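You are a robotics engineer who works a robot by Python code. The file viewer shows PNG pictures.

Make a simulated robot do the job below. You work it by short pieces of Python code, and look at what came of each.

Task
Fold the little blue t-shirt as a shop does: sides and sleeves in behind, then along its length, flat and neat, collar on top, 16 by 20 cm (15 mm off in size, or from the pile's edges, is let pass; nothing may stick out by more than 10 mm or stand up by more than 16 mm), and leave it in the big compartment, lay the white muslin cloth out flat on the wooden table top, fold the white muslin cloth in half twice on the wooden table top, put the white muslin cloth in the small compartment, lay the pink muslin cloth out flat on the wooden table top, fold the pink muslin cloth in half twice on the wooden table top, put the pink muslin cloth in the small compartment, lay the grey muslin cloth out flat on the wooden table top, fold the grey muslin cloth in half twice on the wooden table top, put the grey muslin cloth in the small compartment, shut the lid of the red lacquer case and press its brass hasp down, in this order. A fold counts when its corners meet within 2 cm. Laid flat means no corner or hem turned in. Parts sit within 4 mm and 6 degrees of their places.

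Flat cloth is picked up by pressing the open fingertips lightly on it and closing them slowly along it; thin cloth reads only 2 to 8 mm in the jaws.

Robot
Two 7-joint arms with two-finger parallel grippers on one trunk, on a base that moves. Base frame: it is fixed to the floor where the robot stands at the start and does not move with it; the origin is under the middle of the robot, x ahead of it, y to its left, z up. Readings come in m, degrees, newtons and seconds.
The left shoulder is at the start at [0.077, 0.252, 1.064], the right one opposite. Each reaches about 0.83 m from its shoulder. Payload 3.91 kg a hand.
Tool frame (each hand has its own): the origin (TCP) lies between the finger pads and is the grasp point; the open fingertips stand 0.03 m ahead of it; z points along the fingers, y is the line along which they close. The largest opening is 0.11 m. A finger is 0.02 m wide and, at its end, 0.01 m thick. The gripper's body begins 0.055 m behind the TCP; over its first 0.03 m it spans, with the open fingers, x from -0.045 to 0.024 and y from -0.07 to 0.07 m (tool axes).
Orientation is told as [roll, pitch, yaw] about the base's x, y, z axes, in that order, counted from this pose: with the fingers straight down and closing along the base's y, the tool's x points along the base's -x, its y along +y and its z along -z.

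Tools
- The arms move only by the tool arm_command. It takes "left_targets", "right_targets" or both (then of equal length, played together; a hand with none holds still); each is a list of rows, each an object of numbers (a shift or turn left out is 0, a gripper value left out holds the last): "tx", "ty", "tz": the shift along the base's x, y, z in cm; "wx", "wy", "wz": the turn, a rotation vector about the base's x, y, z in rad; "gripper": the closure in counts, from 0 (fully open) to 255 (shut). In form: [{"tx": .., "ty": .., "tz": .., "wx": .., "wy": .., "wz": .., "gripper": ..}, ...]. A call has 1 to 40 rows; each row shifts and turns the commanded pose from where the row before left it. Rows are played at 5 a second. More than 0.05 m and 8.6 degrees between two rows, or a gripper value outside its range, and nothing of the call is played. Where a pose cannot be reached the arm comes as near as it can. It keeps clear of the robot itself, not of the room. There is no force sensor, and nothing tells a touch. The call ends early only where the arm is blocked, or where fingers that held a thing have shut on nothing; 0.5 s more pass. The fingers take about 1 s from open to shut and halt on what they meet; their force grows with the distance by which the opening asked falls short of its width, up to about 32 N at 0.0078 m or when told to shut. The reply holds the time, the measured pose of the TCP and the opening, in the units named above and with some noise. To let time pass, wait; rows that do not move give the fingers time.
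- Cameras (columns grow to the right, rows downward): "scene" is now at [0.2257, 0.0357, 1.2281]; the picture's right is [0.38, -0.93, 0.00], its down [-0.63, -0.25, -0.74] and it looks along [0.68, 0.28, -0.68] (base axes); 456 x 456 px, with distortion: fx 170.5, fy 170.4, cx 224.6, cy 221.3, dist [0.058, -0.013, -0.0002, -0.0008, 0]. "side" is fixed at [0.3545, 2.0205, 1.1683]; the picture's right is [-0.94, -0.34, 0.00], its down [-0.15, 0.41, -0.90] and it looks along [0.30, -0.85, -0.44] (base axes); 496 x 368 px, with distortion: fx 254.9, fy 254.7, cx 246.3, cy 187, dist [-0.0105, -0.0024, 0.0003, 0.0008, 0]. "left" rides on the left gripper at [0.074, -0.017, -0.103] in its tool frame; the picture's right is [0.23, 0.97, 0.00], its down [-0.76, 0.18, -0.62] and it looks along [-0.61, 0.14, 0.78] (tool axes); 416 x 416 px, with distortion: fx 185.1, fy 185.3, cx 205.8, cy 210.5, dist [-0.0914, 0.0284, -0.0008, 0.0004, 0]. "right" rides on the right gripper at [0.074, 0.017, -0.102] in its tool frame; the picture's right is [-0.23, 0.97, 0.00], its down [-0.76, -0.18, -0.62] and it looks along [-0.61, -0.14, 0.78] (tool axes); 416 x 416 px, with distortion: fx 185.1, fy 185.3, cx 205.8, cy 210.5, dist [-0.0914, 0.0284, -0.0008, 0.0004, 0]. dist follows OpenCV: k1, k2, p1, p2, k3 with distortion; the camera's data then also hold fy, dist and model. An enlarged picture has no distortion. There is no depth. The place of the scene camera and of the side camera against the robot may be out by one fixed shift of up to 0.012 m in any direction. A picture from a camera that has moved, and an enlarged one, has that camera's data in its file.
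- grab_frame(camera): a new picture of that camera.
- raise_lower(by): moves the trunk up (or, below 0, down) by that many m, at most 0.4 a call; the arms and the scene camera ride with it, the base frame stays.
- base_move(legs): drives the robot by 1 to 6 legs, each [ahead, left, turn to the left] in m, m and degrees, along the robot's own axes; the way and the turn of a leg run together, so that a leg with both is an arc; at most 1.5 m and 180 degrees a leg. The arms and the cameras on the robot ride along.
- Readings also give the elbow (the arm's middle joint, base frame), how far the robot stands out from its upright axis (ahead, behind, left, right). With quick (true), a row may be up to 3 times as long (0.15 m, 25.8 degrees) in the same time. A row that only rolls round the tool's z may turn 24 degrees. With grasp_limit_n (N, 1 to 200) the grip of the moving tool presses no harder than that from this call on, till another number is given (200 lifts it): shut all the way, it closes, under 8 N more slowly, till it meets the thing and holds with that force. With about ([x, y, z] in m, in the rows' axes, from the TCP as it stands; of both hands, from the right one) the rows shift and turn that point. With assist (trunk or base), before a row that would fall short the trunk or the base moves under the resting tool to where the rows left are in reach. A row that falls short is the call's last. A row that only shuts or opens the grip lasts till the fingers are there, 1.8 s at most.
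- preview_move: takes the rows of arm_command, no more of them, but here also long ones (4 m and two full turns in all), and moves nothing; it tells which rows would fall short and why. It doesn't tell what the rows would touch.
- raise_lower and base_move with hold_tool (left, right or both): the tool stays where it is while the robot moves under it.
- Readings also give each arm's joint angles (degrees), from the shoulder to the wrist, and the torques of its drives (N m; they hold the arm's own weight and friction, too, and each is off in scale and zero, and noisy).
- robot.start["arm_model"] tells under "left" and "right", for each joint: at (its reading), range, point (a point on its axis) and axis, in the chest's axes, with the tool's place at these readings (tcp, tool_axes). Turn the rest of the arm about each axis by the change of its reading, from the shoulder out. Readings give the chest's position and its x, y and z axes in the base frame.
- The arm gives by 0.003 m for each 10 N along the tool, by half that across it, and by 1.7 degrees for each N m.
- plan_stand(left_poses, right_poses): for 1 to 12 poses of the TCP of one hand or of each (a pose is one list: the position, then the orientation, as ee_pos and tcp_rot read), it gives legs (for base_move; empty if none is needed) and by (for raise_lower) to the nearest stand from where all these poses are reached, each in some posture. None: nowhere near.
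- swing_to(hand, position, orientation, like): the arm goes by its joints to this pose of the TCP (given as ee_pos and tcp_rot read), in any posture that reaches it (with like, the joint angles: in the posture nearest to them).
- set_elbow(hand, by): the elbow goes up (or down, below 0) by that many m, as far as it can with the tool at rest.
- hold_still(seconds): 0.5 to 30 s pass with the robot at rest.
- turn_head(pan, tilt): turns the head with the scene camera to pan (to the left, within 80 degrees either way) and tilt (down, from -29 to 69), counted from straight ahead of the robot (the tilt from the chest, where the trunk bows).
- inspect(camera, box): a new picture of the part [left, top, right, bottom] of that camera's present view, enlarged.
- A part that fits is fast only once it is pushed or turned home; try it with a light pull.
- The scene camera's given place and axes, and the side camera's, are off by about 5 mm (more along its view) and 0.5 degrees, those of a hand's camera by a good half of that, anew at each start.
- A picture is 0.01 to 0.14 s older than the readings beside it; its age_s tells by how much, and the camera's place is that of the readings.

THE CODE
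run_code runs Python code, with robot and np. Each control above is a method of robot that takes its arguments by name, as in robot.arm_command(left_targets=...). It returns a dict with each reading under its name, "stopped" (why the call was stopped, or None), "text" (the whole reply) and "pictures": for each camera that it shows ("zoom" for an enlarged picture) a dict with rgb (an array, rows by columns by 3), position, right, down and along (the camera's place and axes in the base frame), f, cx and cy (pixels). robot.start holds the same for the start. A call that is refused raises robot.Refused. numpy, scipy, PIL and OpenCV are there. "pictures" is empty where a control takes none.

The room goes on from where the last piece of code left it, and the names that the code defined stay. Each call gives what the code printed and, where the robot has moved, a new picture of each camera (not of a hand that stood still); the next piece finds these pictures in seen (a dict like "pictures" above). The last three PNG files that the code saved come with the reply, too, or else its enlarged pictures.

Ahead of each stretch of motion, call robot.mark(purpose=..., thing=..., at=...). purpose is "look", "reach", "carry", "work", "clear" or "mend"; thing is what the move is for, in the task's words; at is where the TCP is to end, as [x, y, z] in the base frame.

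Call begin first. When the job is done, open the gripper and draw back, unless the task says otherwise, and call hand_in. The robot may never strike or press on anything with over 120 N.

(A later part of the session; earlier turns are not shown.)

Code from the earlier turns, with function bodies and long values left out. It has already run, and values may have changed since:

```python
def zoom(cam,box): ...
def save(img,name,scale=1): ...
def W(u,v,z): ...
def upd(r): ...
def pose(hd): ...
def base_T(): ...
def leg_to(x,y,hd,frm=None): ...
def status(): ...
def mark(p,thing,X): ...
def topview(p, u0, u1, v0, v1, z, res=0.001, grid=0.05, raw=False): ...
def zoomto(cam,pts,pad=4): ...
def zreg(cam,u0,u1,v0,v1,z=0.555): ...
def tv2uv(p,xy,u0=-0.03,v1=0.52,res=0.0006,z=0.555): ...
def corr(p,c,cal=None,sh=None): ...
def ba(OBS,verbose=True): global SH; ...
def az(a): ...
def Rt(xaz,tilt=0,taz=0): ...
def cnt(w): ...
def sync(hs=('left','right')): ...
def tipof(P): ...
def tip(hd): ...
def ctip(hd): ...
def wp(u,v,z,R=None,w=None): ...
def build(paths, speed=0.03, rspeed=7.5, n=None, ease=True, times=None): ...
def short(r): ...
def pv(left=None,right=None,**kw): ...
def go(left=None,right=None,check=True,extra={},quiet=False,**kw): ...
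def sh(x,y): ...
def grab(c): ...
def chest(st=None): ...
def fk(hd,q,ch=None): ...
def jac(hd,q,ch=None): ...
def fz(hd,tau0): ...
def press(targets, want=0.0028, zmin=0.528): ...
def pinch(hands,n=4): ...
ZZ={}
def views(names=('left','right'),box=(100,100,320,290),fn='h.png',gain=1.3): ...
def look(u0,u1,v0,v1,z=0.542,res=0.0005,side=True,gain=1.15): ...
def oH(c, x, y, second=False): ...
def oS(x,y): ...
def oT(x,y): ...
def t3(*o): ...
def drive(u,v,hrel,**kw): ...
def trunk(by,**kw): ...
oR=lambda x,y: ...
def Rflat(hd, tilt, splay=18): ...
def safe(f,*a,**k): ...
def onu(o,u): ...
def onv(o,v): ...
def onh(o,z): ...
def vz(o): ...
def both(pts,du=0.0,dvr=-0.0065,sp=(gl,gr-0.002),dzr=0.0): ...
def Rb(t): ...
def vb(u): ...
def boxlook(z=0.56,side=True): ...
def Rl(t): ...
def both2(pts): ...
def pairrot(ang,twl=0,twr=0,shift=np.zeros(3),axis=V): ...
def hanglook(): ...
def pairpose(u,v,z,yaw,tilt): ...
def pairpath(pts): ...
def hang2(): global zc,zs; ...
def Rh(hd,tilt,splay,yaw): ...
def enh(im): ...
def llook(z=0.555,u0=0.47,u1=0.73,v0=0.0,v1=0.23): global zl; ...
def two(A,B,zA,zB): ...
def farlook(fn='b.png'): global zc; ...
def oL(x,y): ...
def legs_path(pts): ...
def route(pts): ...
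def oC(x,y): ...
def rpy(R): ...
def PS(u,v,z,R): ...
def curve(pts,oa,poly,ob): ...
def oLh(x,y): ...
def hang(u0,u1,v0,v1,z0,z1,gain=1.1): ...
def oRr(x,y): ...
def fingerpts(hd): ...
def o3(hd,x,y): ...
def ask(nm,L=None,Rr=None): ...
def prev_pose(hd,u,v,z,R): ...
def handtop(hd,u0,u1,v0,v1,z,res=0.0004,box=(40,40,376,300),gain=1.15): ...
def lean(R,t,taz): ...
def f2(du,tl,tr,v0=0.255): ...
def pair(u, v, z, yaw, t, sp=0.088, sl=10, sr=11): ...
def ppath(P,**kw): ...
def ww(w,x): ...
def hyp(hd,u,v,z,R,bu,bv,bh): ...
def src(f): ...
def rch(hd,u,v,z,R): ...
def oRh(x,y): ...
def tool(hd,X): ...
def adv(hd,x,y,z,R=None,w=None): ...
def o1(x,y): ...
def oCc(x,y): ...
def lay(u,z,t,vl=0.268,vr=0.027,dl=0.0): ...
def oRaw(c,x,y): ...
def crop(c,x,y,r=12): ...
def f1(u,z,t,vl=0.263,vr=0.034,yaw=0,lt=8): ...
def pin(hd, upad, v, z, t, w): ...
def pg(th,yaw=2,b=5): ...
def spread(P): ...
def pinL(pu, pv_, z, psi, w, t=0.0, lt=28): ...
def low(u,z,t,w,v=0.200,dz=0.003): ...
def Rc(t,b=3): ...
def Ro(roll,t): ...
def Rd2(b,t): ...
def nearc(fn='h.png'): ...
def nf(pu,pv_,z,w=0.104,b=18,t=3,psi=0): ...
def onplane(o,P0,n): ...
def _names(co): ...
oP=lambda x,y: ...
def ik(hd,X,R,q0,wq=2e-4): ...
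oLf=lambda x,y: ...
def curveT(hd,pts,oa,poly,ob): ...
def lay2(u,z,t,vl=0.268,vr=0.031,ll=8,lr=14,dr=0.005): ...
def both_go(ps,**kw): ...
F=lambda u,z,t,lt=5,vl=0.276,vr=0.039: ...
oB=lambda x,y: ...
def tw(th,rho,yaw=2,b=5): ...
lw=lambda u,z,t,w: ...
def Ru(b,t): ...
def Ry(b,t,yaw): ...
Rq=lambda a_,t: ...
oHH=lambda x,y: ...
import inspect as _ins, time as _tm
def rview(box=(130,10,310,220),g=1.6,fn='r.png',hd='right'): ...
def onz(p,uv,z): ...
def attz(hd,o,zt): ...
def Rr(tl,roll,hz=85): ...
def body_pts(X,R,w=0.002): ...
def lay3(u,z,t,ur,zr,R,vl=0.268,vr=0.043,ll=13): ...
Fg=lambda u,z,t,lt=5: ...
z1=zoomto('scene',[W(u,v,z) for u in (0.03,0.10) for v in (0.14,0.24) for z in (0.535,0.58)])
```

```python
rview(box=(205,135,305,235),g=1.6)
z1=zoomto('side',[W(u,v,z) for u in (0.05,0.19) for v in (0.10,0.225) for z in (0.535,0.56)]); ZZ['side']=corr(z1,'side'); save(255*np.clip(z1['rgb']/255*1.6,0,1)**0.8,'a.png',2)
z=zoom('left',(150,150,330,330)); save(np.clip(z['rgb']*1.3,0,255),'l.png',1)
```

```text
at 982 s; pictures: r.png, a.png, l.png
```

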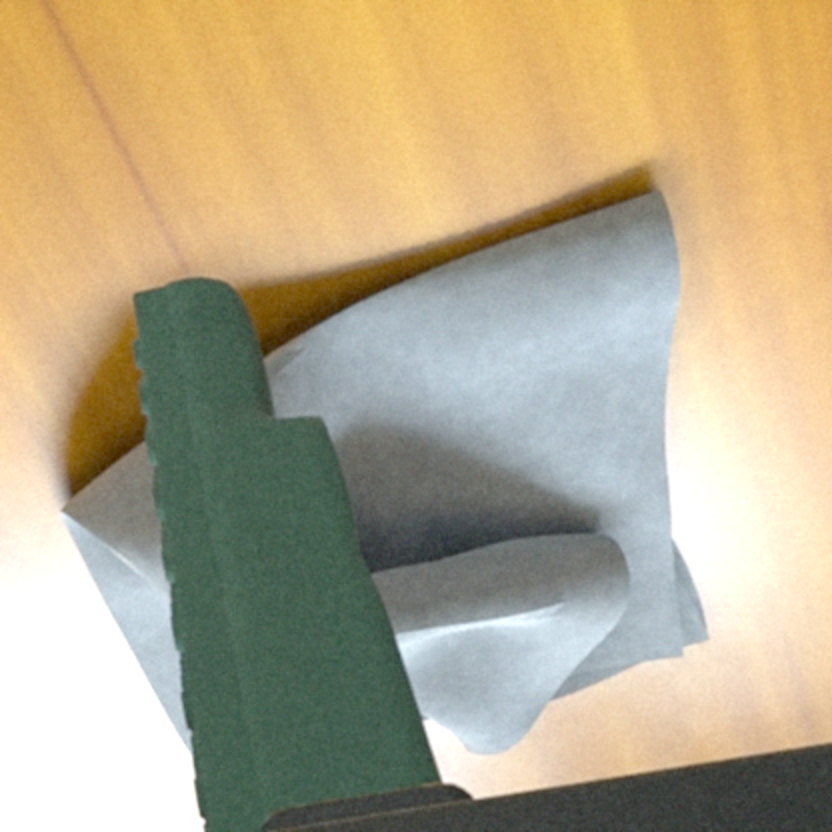

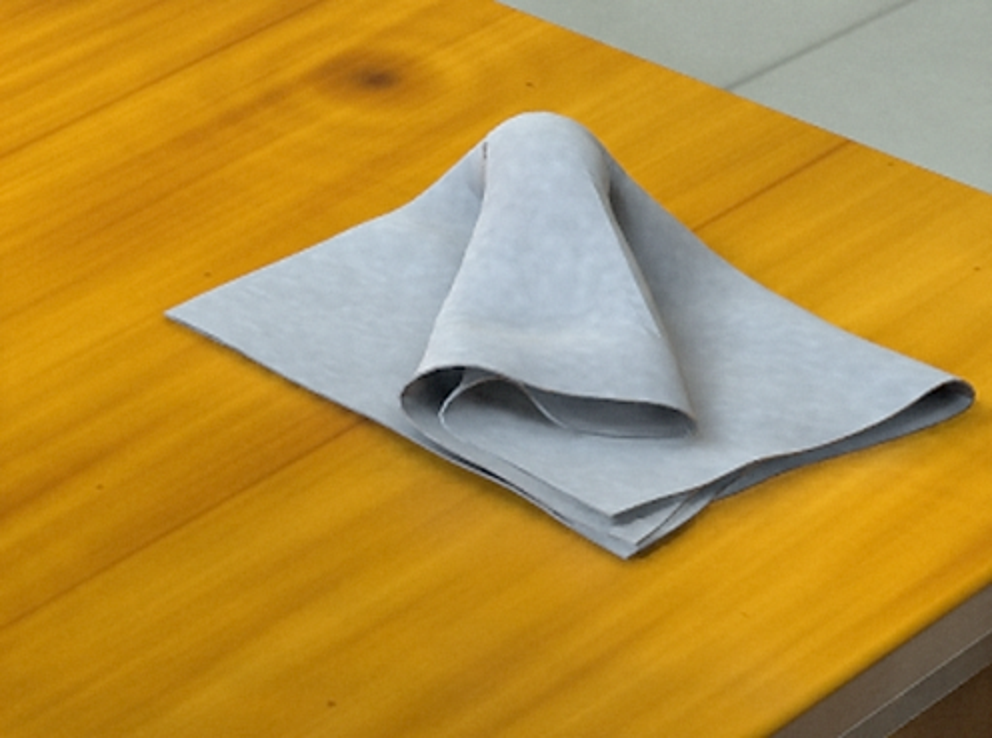

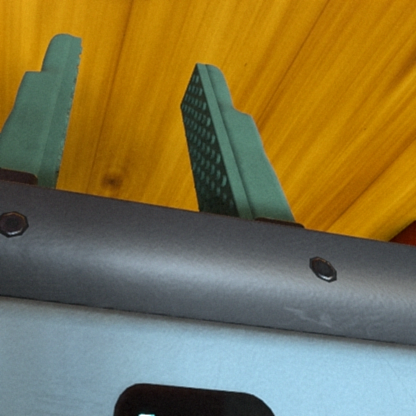

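```python
print('tip',t3(oT(280,300),oS(695,420)))
print('loop',t3(oT(441,172),oS(402,400)))
print('loop top',t3(oT(436,180),oS(440,368)))
print('top corner',t3(oT(253,163),oS(612,517)),'bottom corner',t3(oT(225,148),oS(628,557)))
print('edge'); curve([(300,342),(340,370),(400,412),(460,455),(485,500)],oT,[(695,420),(680,370),(655,305),(630,245),(610,200),(605,160),(580,125),(545,113)],oS)
print('outer'); curve([(455,225),(480,285),(510,355),(545,420),(585,475)],oT,[(402,400),(425,355),(445,300),(470,240),(485,185),(487,140),(510,118),(545,113)],oS)
print('fold2 near',t3(oT(182,562),oS(974,396)),'far',t3(oT(622,552),oRh(64,511)))
print('top layer hem'); curve([(235,270),(215,380),(200,480)],oT,[(612,517),(690,490),(760,458),(850,435),(900,415),(950,382)],oS)
```

```text
tip (array([0.0702, 0.181 , 0.5511]), array([1.7, 1.7]))
loop (array([0.1197, 0.2185, 0.5459]), array([1.2, 1.2]))
loop top (array([0.1142, 0.2169, 0.5573]), array([2., 2.]))
top corner (array([0.0647, 0.221 , 0.5427]), array([0.9, 0.9])) bottom corner (array([0.0574, 0.2251, 0.5375]), array([0.8, 0.8]))
edge
(300, 342) [685. 388.] [0.0776 0.169  0.551 ] [0.1 0.1]
(340, 370) [665. 332.] [0.0879 0.1622 0.5586] [0.1 0.1]
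(400, 412) [637. 263.] [0.103  0.1514 0.5667] [0.1 0.1]
(460, 455) [609. 195.] [0.118  0.1408 0.5747] [0.1 0.1]
(485, 500) [607. 174.] [0.1259 0.1274 0.5725] [0. 0.]
outer
(455, 225) [433. 332.] [0.1216 0.2044 0.5577] [0. 0.]
(480, 285) [445. 300.] [0.1292 0.1867 0.5566] [0. 0.]
(510, 355) [469. 244.] [0.1363 0.1671 0.5621] [0. 0.]
(545, 420) [485. 182.] [0.144  0.1497 0.5697] [0. 0.]
(585, 475) [487. 140.] [0.1539 0.1344 0.5723] [0.6 0.6]
fold2 near (array([0.0432, 0.1009, 0.5407]), array([1.5, 1.5])) far (array([0.1711, 0.1057, 0.5458]), array([3.5, 3.5]))
top layer hem
(235, 270) [696. 487.] [0.0609 0.1889 0.5397] [0.1 0.1]
(215, 380) [799. 448.] [0.0546 0.156  0.5409] [0.1 0.1]
(200, 480) [881. 423.] [0.0506 0.1254 0.5382] [0.1 0.1]
at 982 s; pictures: none, as the robot has not moved
```

```python
def spat(u,v,z,t=58,a=40,w=0.06,off=(0.005,0,0.0035)):
    R=Rt(a-90,t,a); n=-R[:,1] if R[2,1]<0 else R[:,1]
    return (W(u-off[0],v-off[1],z-off[2])+n*w/2,R,w)
path=[wp(0.10,0.07,0.64,Rt(285,30,45),0.05),spat(0.075,0.12,0.578),spat(0.089,0.132,0.557)]
pv(right=path+[spat(0.118,0.157,0.556),spat(0.13,0.19,0.588),spat(0.19,0.215,0.57,45)])
mark('mend','grey muslin cloth',path[-1][0])
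go(right=path,n=16)
rview(box=(130,90,300,260),g=1.6)
hang(0.04,0.2,0.08,0.24,0.535,0.58,gain=1.3)
```

```text
preview 19 rows: every row is in reach
right tip [0.0964 0.1429 0.5785] err mm [ 0.1975  0.717  -0.4056] w 0.0598 rot err 0.32 rows 16
at 985 s; pictures: scene, right, side, r.png, b.png, a.png
```

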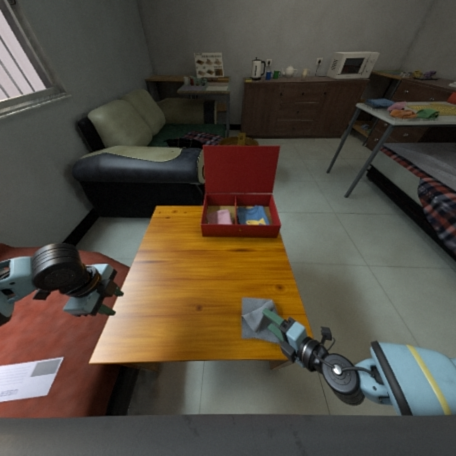

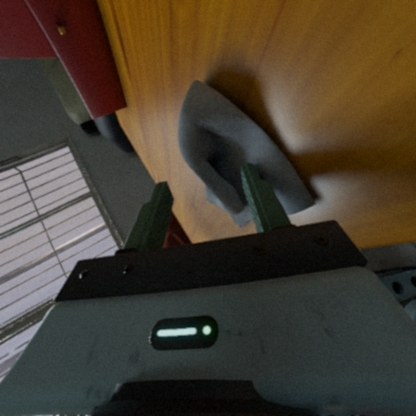

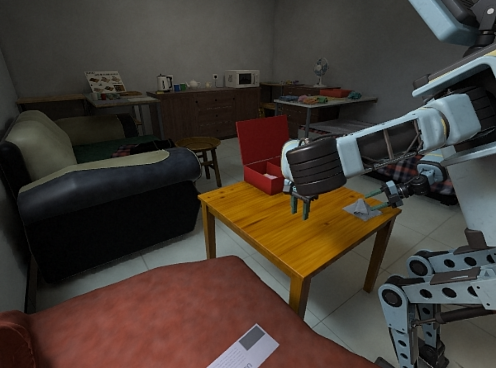

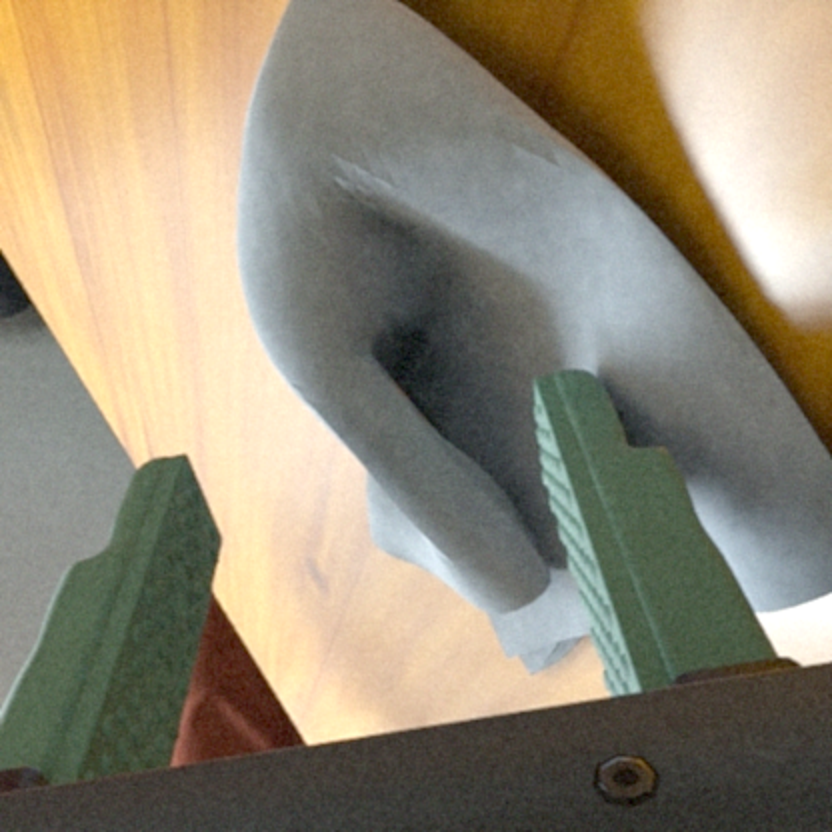

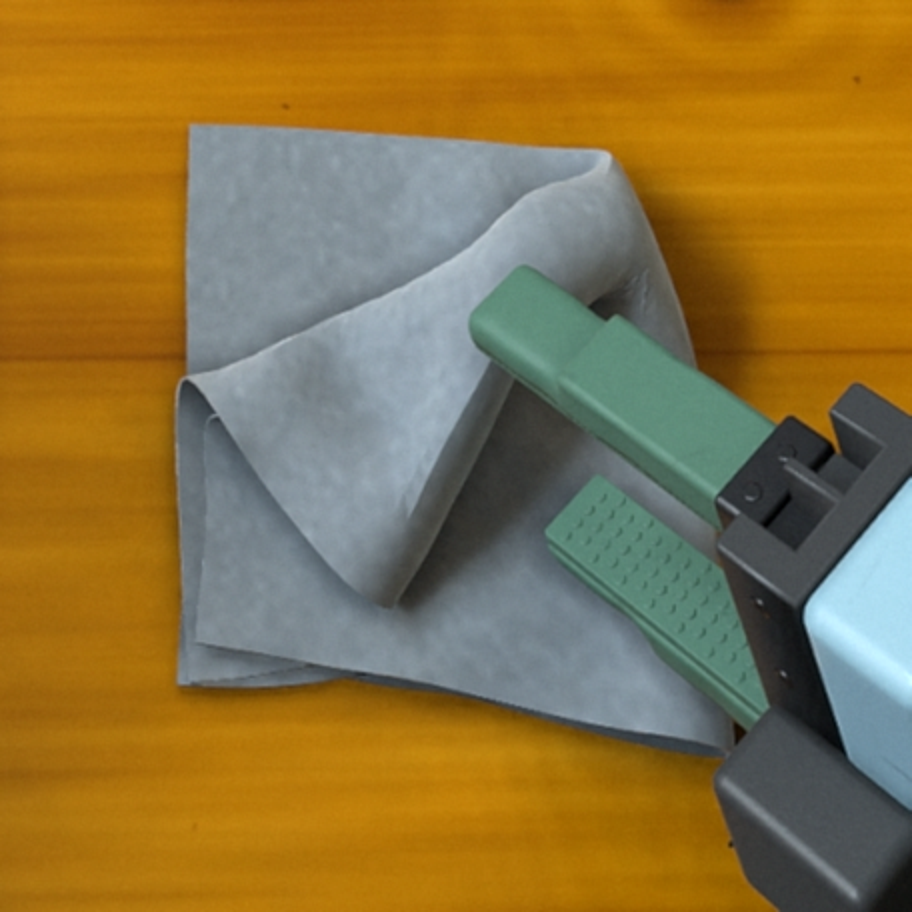

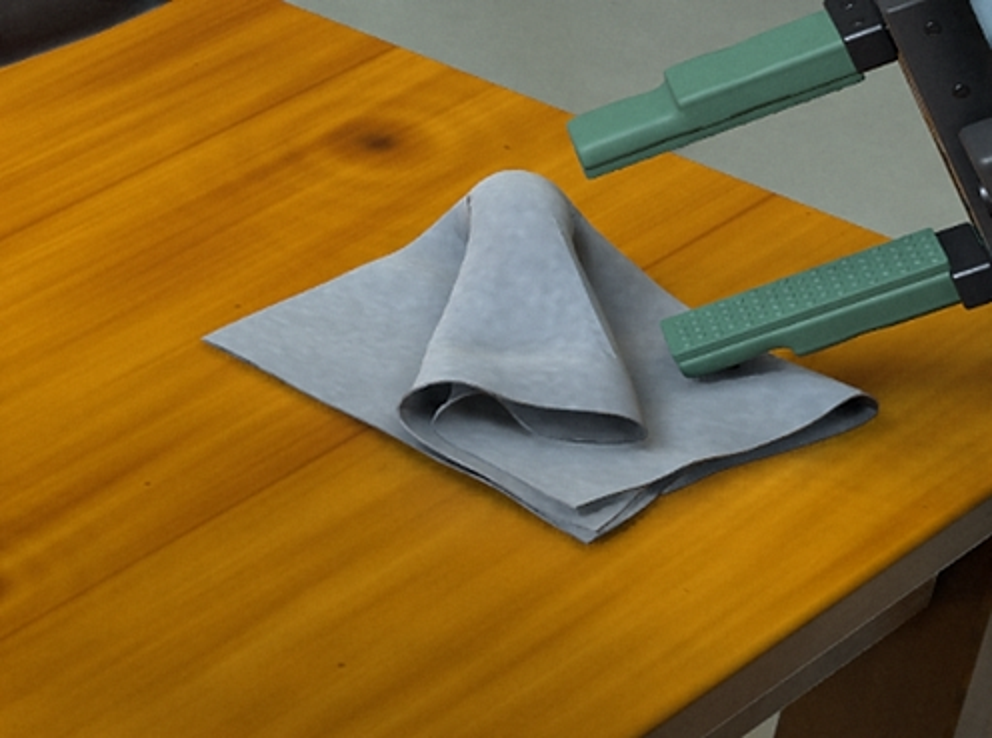

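```python
a=t3(oC(599,476),oS(661,322)); b=t3(oC(545,531),oS(678,364)); print(a,b,(a[0]+b[0])/2)
```

```text
(array([0.097 , 0.1228, 0.551 ]), array([0.5, 0.5])) (array([0.0849, 0.1368, 0.5484]), array([1.7, 1.7])) [0.091  0.1298 0.5497]
at 985 s; pictures: none, as the robot has not moved
```

```python
OFF=(0.007,-0.002,-0.002)
go(right=[spat(0.096,0.135,0.555,off=OFF),spat(0.119,0.156,0.555,off=OFF)],n=7)
rview(box=(130,90,300,260),g=1.6)
hang(0.04,0.2,0.08,0.24,0.535,0.58,gain=1.3)
```

```text
right tip [0.1251 0.1684 0.5816] err mm [ 0.921   0.136  -0.8055] w 0.0598 rot err 0.36 rows 7
at 987 s; pictures: scene, right, side, r.png, b.png, a.png
```

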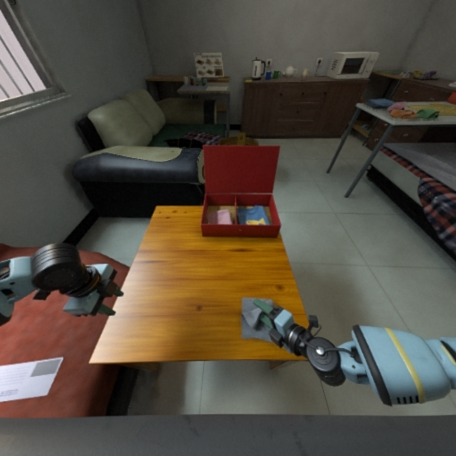

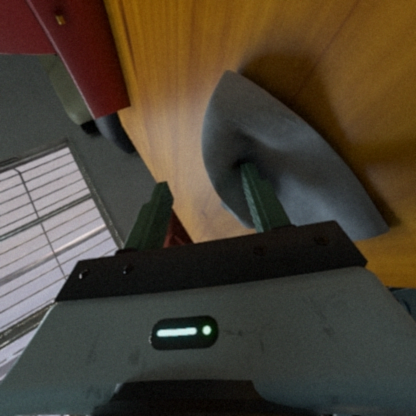

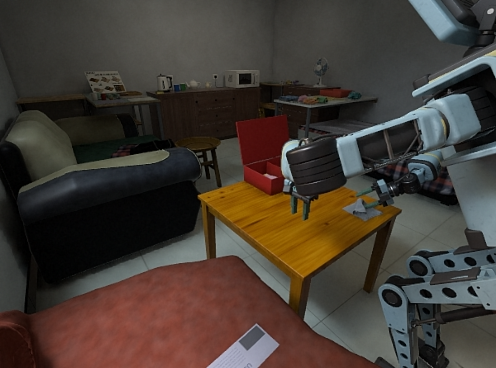

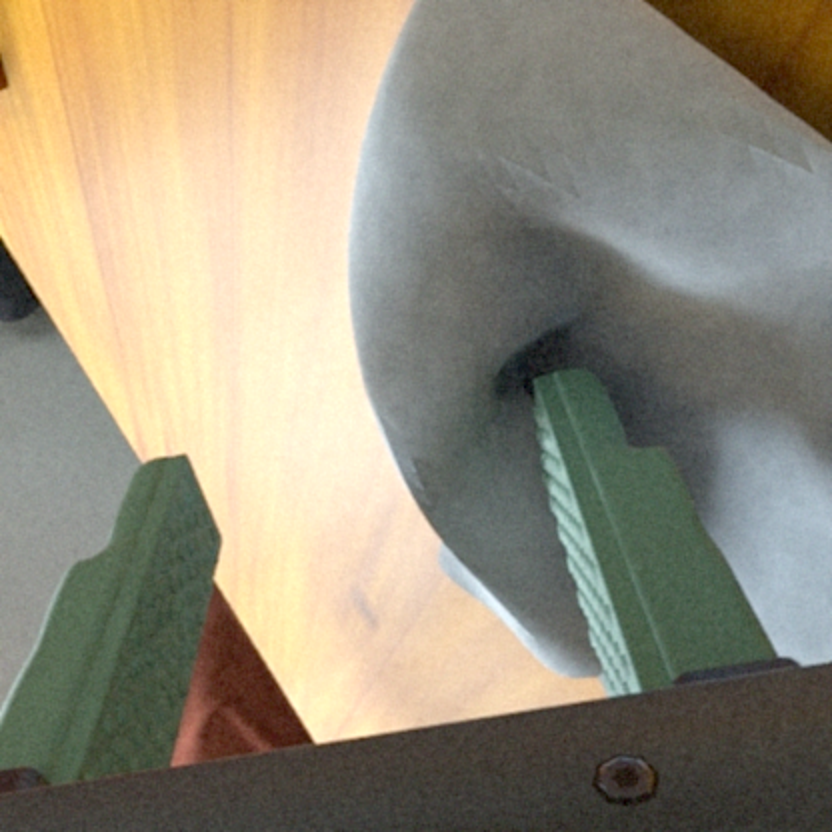

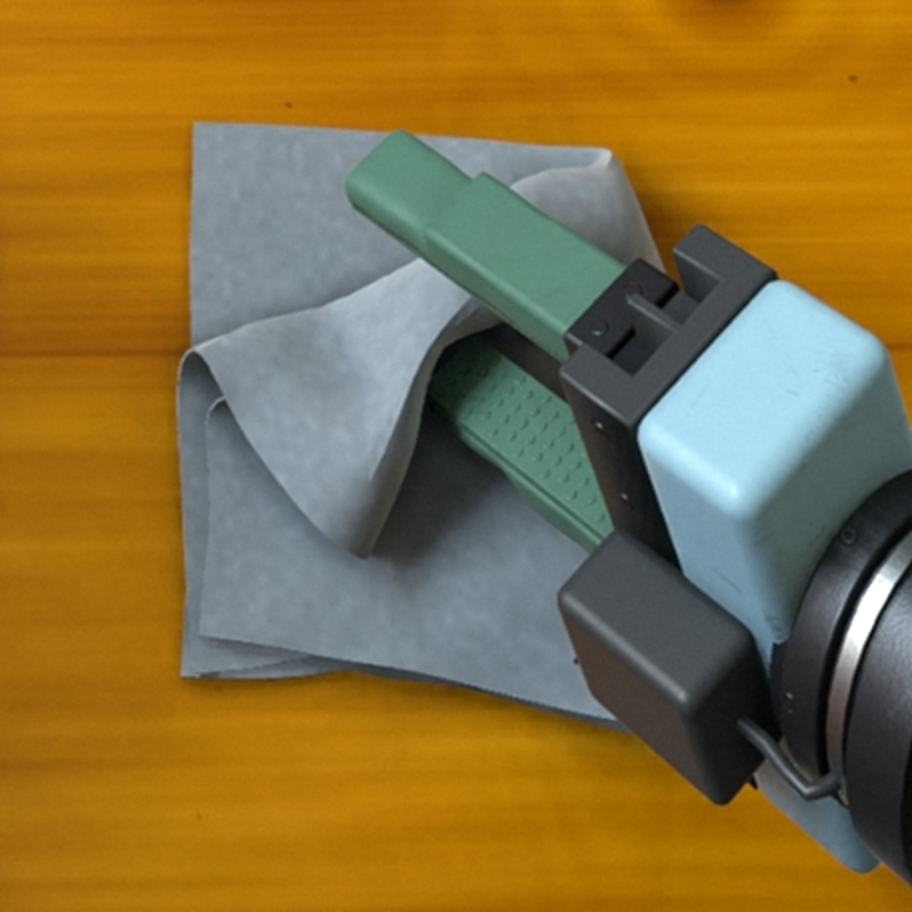

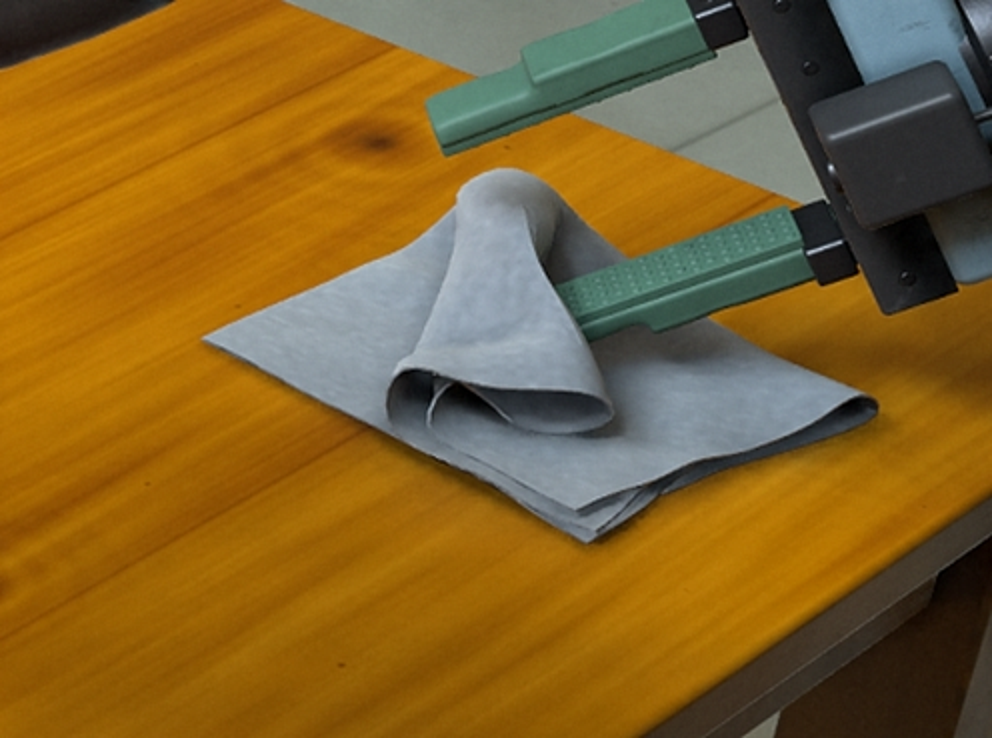

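```python
go(right=[spat(0.122,0.168,0.566,off=OFF),spat(0.131,0.182,0.577,off=OFF),spat(0.148,0.192,0.579,55,35,off=OFF)],n=9)
rview(box=(130,90,300,260),g=1.6)
hang(0.04,0.2,0.08,0.24,0.535,0.58,gain=1.3)
```

```text
right tip [0.1552 0.204  0.6048] err mm [ 0.0807  0.1595 -0.796 ] w 0.0598 rot err 0.45 rows 9
at 990 s; pictures: scene, right, side, r.png, b.png, a.png
```

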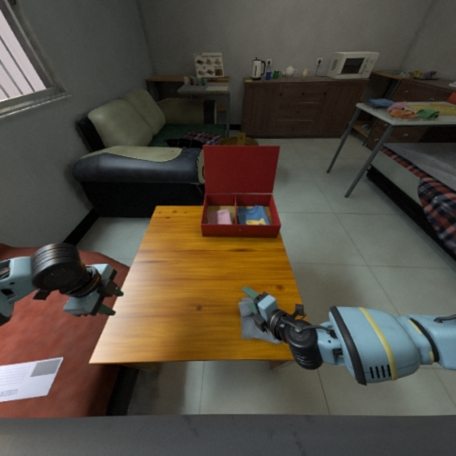

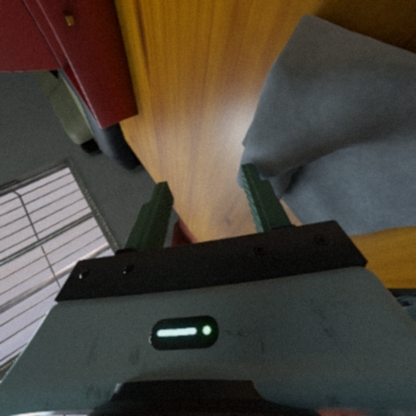

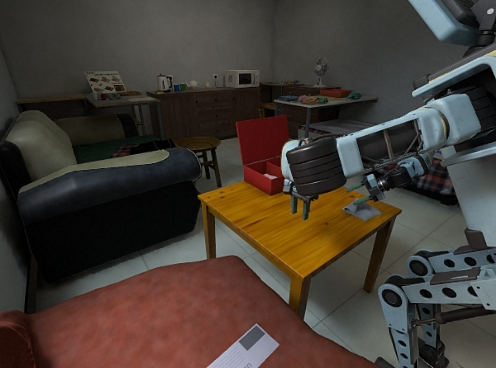

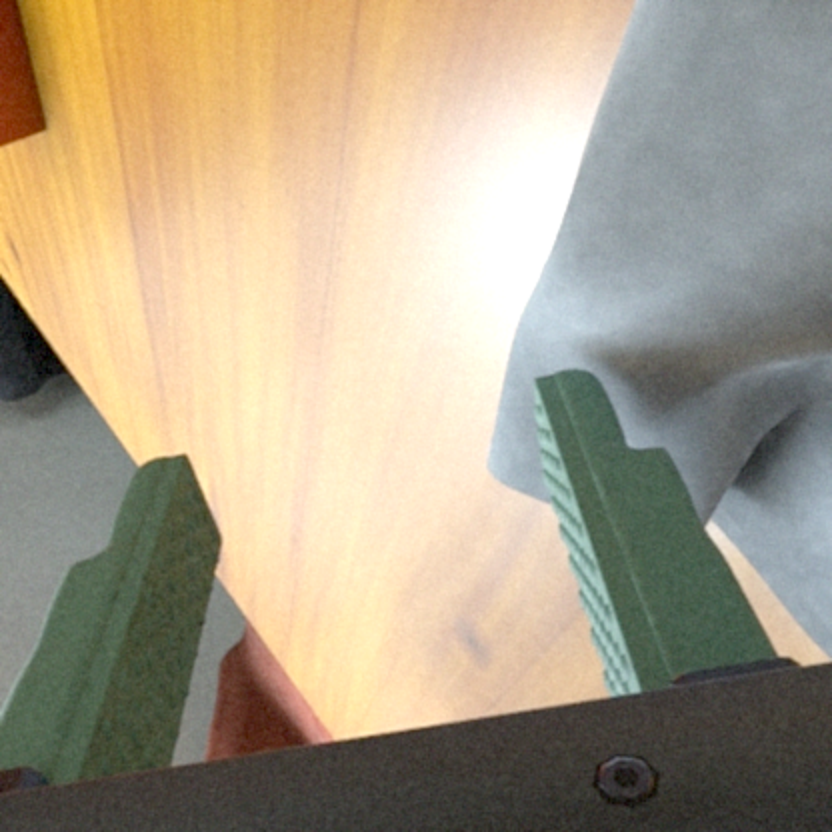

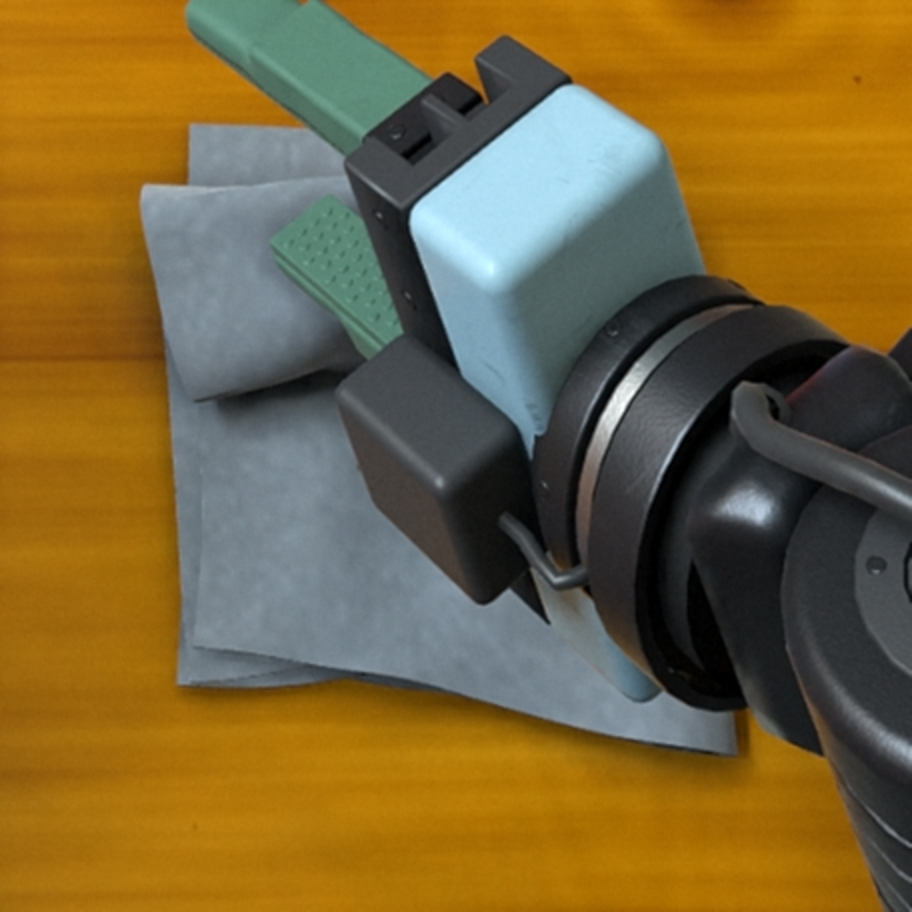

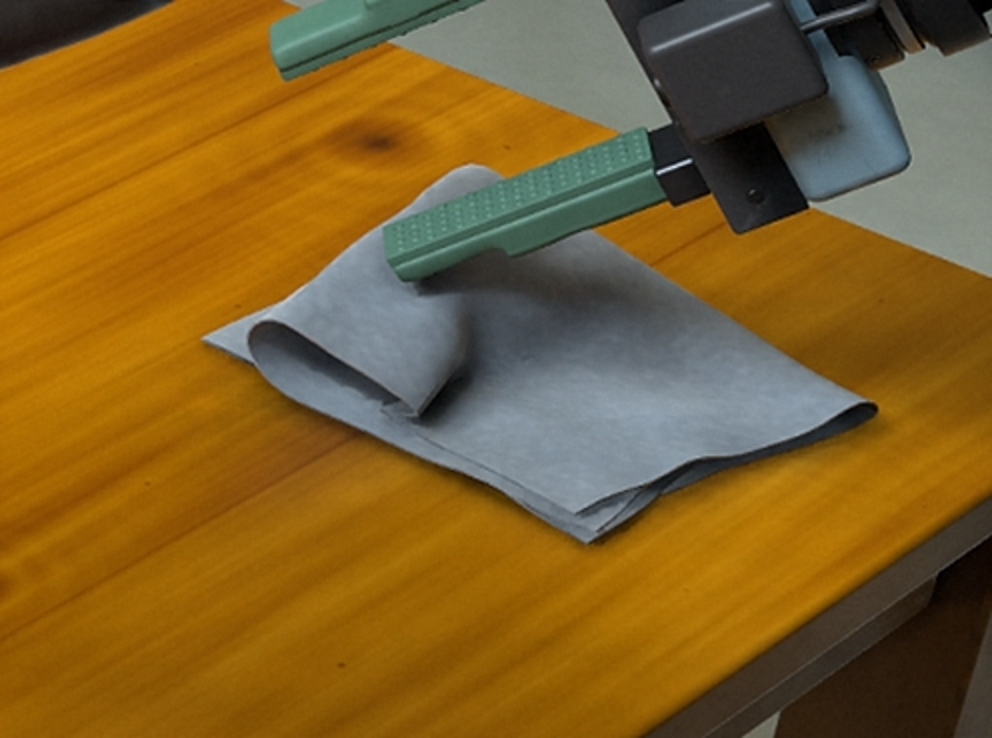

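```python
go(right=[spat(0.156,0.2,0.568,52,30,off=OFF),spat(0.170,0.204,0.559,50,25,off=OFF),spat(0.183,0.205,0.556,50,25,off=OFF)],n=8)
rview(box=(170,60,400,290),g=1.4)
hang(0.04,0.2,0.08,0.24,0.535,0.58,gain=1.3)
```

```text
right tip [0.194  0.2157 0.5807] err mm [ 0.521   0.5646 -0.2443] w 0.0598 rot err 0.37 rows 8
at 992 s; pictures: scene, right, side, r.png, b.png, a.png
```

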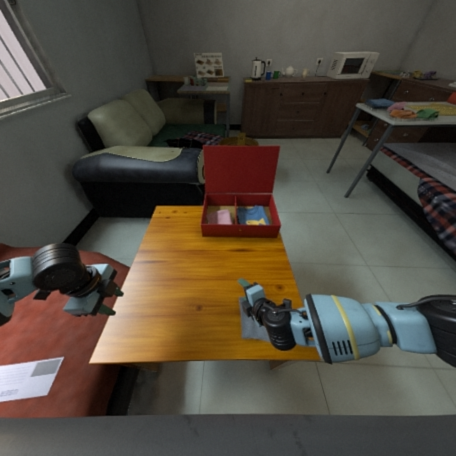

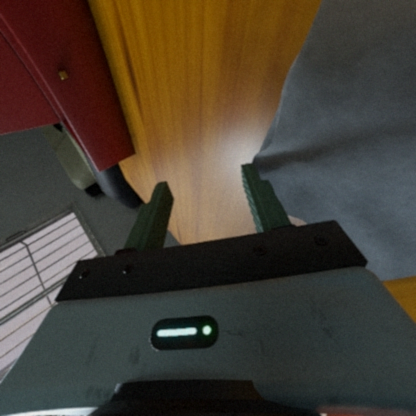

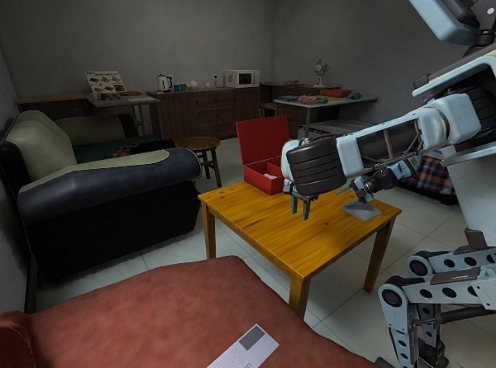

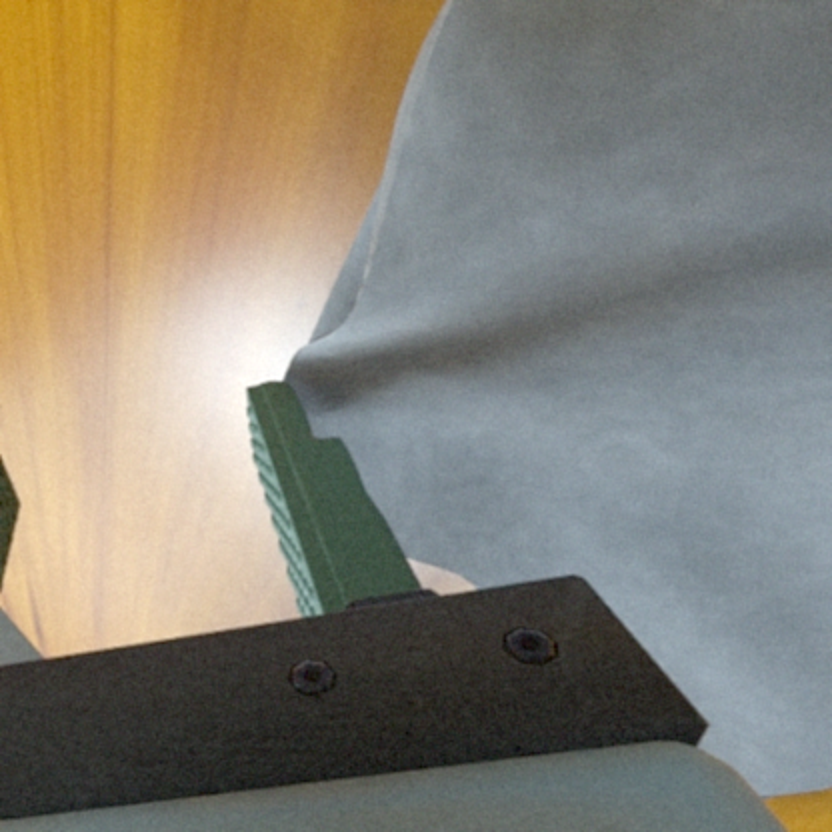

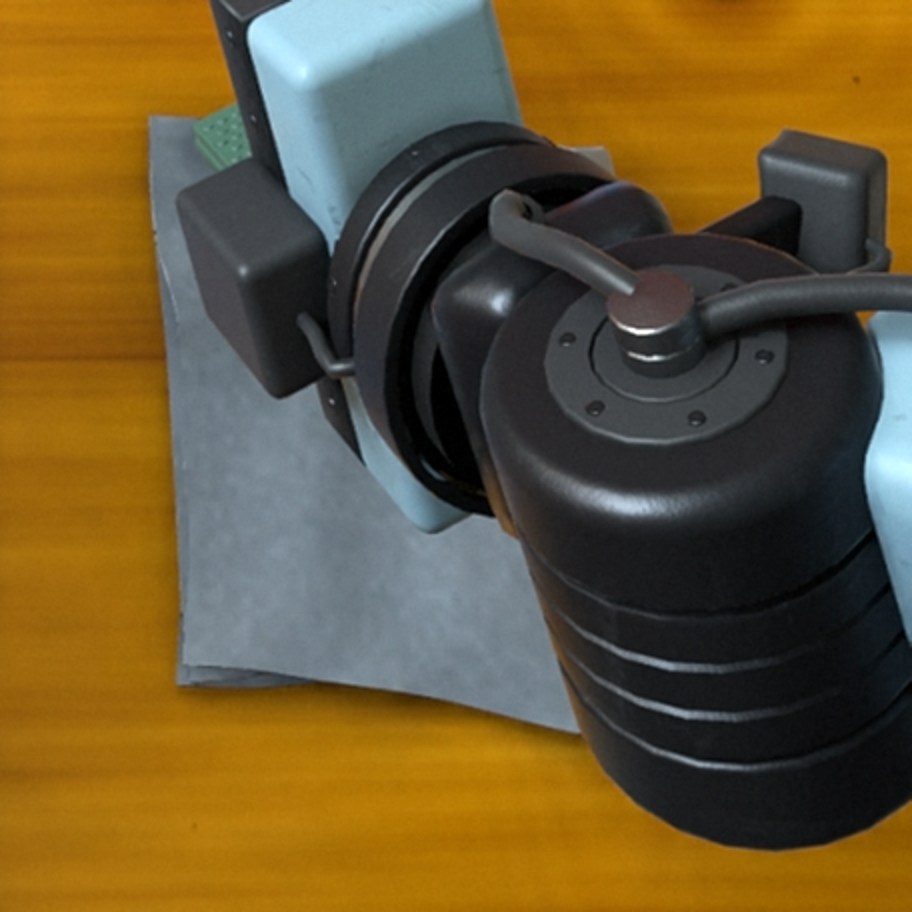

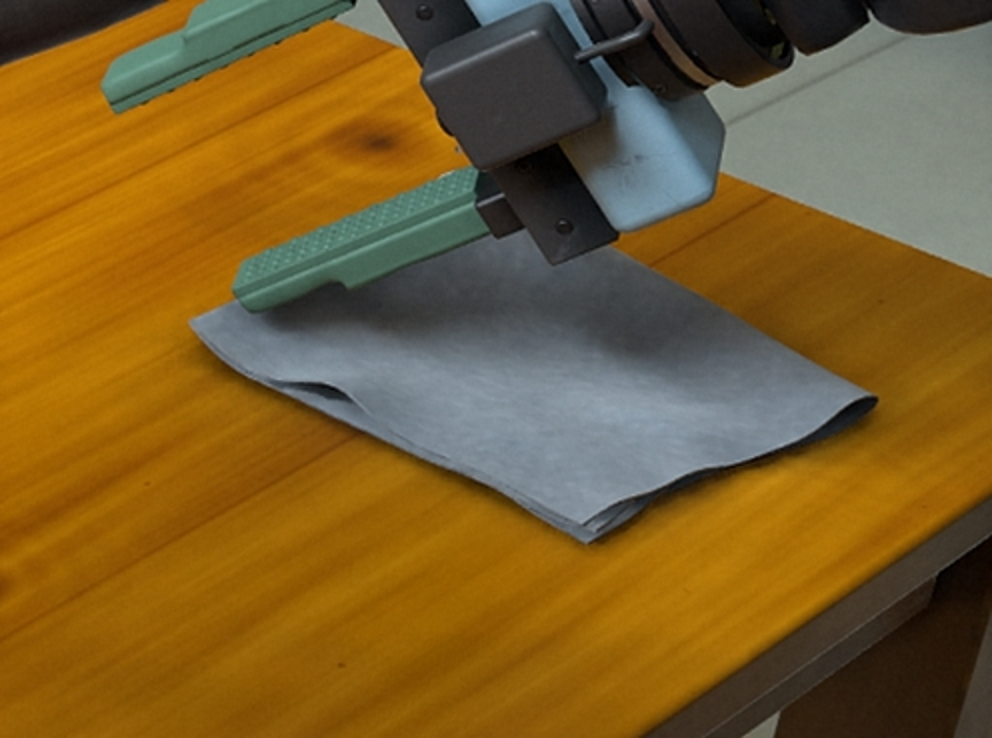

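```python
mark('clear','grey muslin cloth',W(0.13,0.0,0.67))
go(right=[spat(0.186,0.205,0.585,48,25,off=OFF),wp(0.17,0.13,0.66,Rt(280,25,40),0.045),wp(0.13,0.0,0.67,Rt(255,3,75),0.03)],n=14)
robot.hold_still(seconds=1.0)
look(-0.01,0.22,0.05,0.27,z=0.541,res=0.0003)
```

```text
right tip [0.1304 0.0005 0.6699] err mm [ 0.4488  0.4908 -0.0554] w 0.0302 rot err 0.42 rows 14
at 996 s; pictures: scene, right, side, b.png, a.png
```

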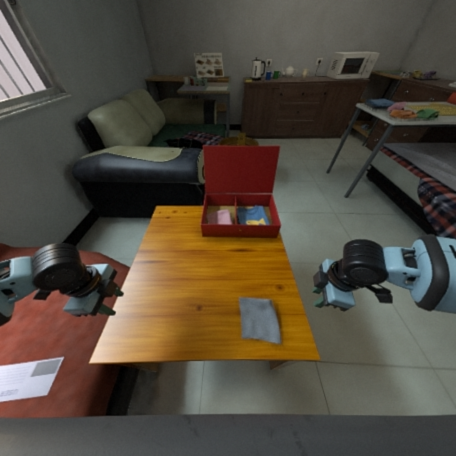

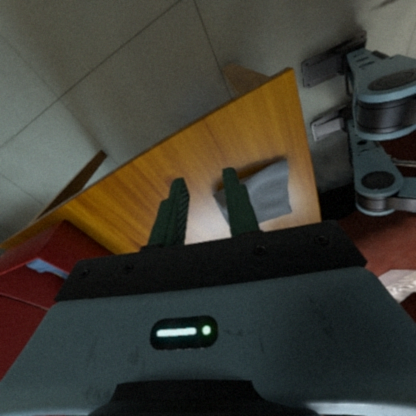

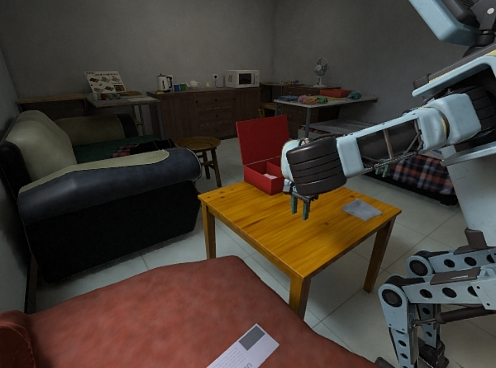

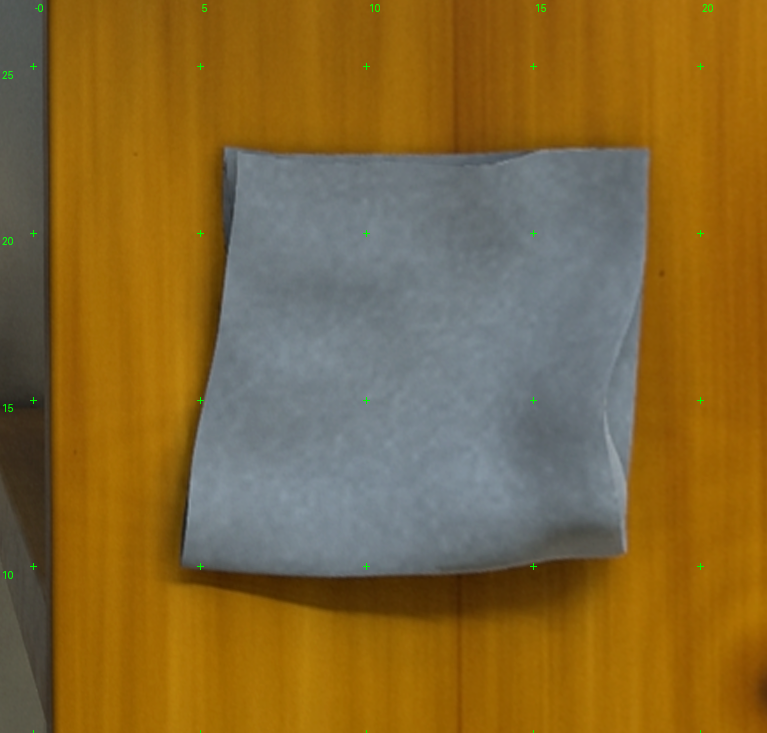

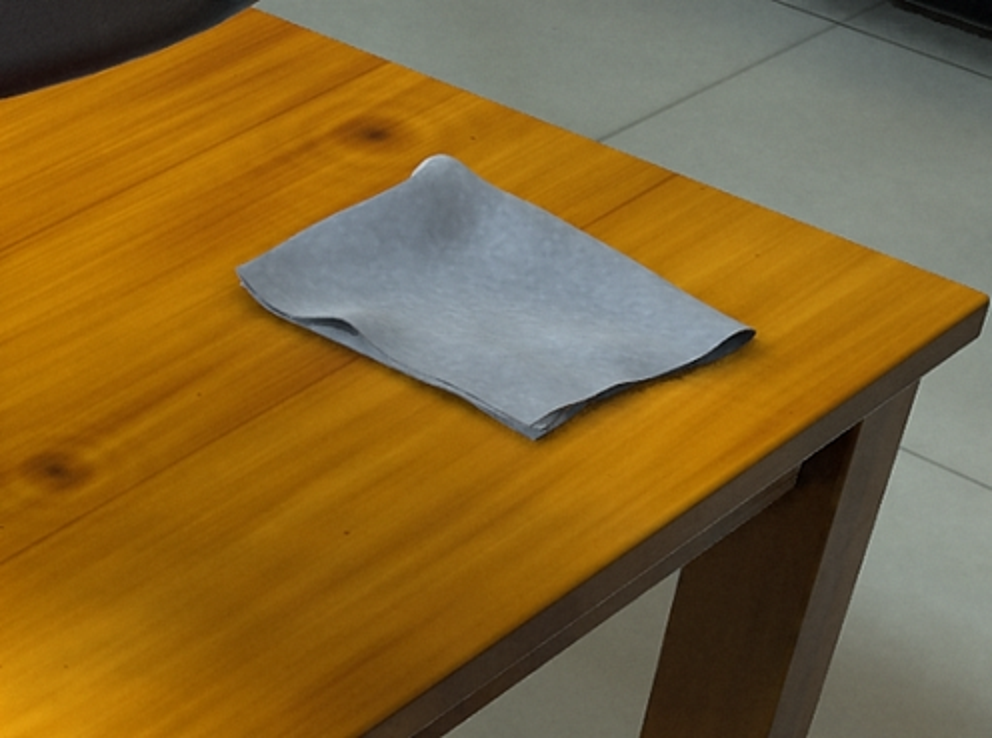

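```python
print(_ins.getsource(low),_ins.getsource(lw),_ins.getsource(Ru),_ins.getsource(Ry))
mark('reach','grey muslin cloth',W(0.126,0.183,0.5415))
Rp=Rt(90,2,270)
go(left=[wp(0.125,0.33,0.64,Rp,0.04),wp(0.126,0.195,0.58,Rp,0.04),wp(0.126,0.183,0.556,Rp,0.04),wp(0.126,0.183,0.5415,Rp,0.04)],n=20)
mark('carry','grey muslin cloth',W(0.044,0.183,0.5415))
go(left=[wp(0.043,0.183,0.5415)],n=9)
hang(-0.05,0.14,0.08,0.26,0.53,0.56,gain=1.3)
rview(box=(130,90,300,260),g=1.3,hd='left',fn='l.png')
```

```text
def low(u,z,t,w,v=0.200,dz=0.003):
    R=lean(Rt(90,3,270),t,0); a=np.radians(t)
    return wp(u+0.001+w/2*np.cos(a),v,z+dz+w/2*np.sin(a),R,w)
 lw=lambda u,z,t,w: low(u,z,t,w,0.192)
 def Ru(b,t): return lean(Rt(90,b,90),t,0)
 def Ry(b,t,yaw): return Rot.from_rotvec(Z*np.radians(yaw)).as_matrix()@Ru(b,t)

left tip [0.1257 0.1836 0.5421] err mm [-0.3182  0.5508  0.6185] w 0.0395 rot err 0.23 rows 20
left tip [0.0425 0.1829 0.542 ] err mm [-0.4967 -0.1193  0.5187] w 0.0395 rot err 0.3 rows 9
at 1003 s; pictures: scene, left, side, b.png, a.png, l.png
```

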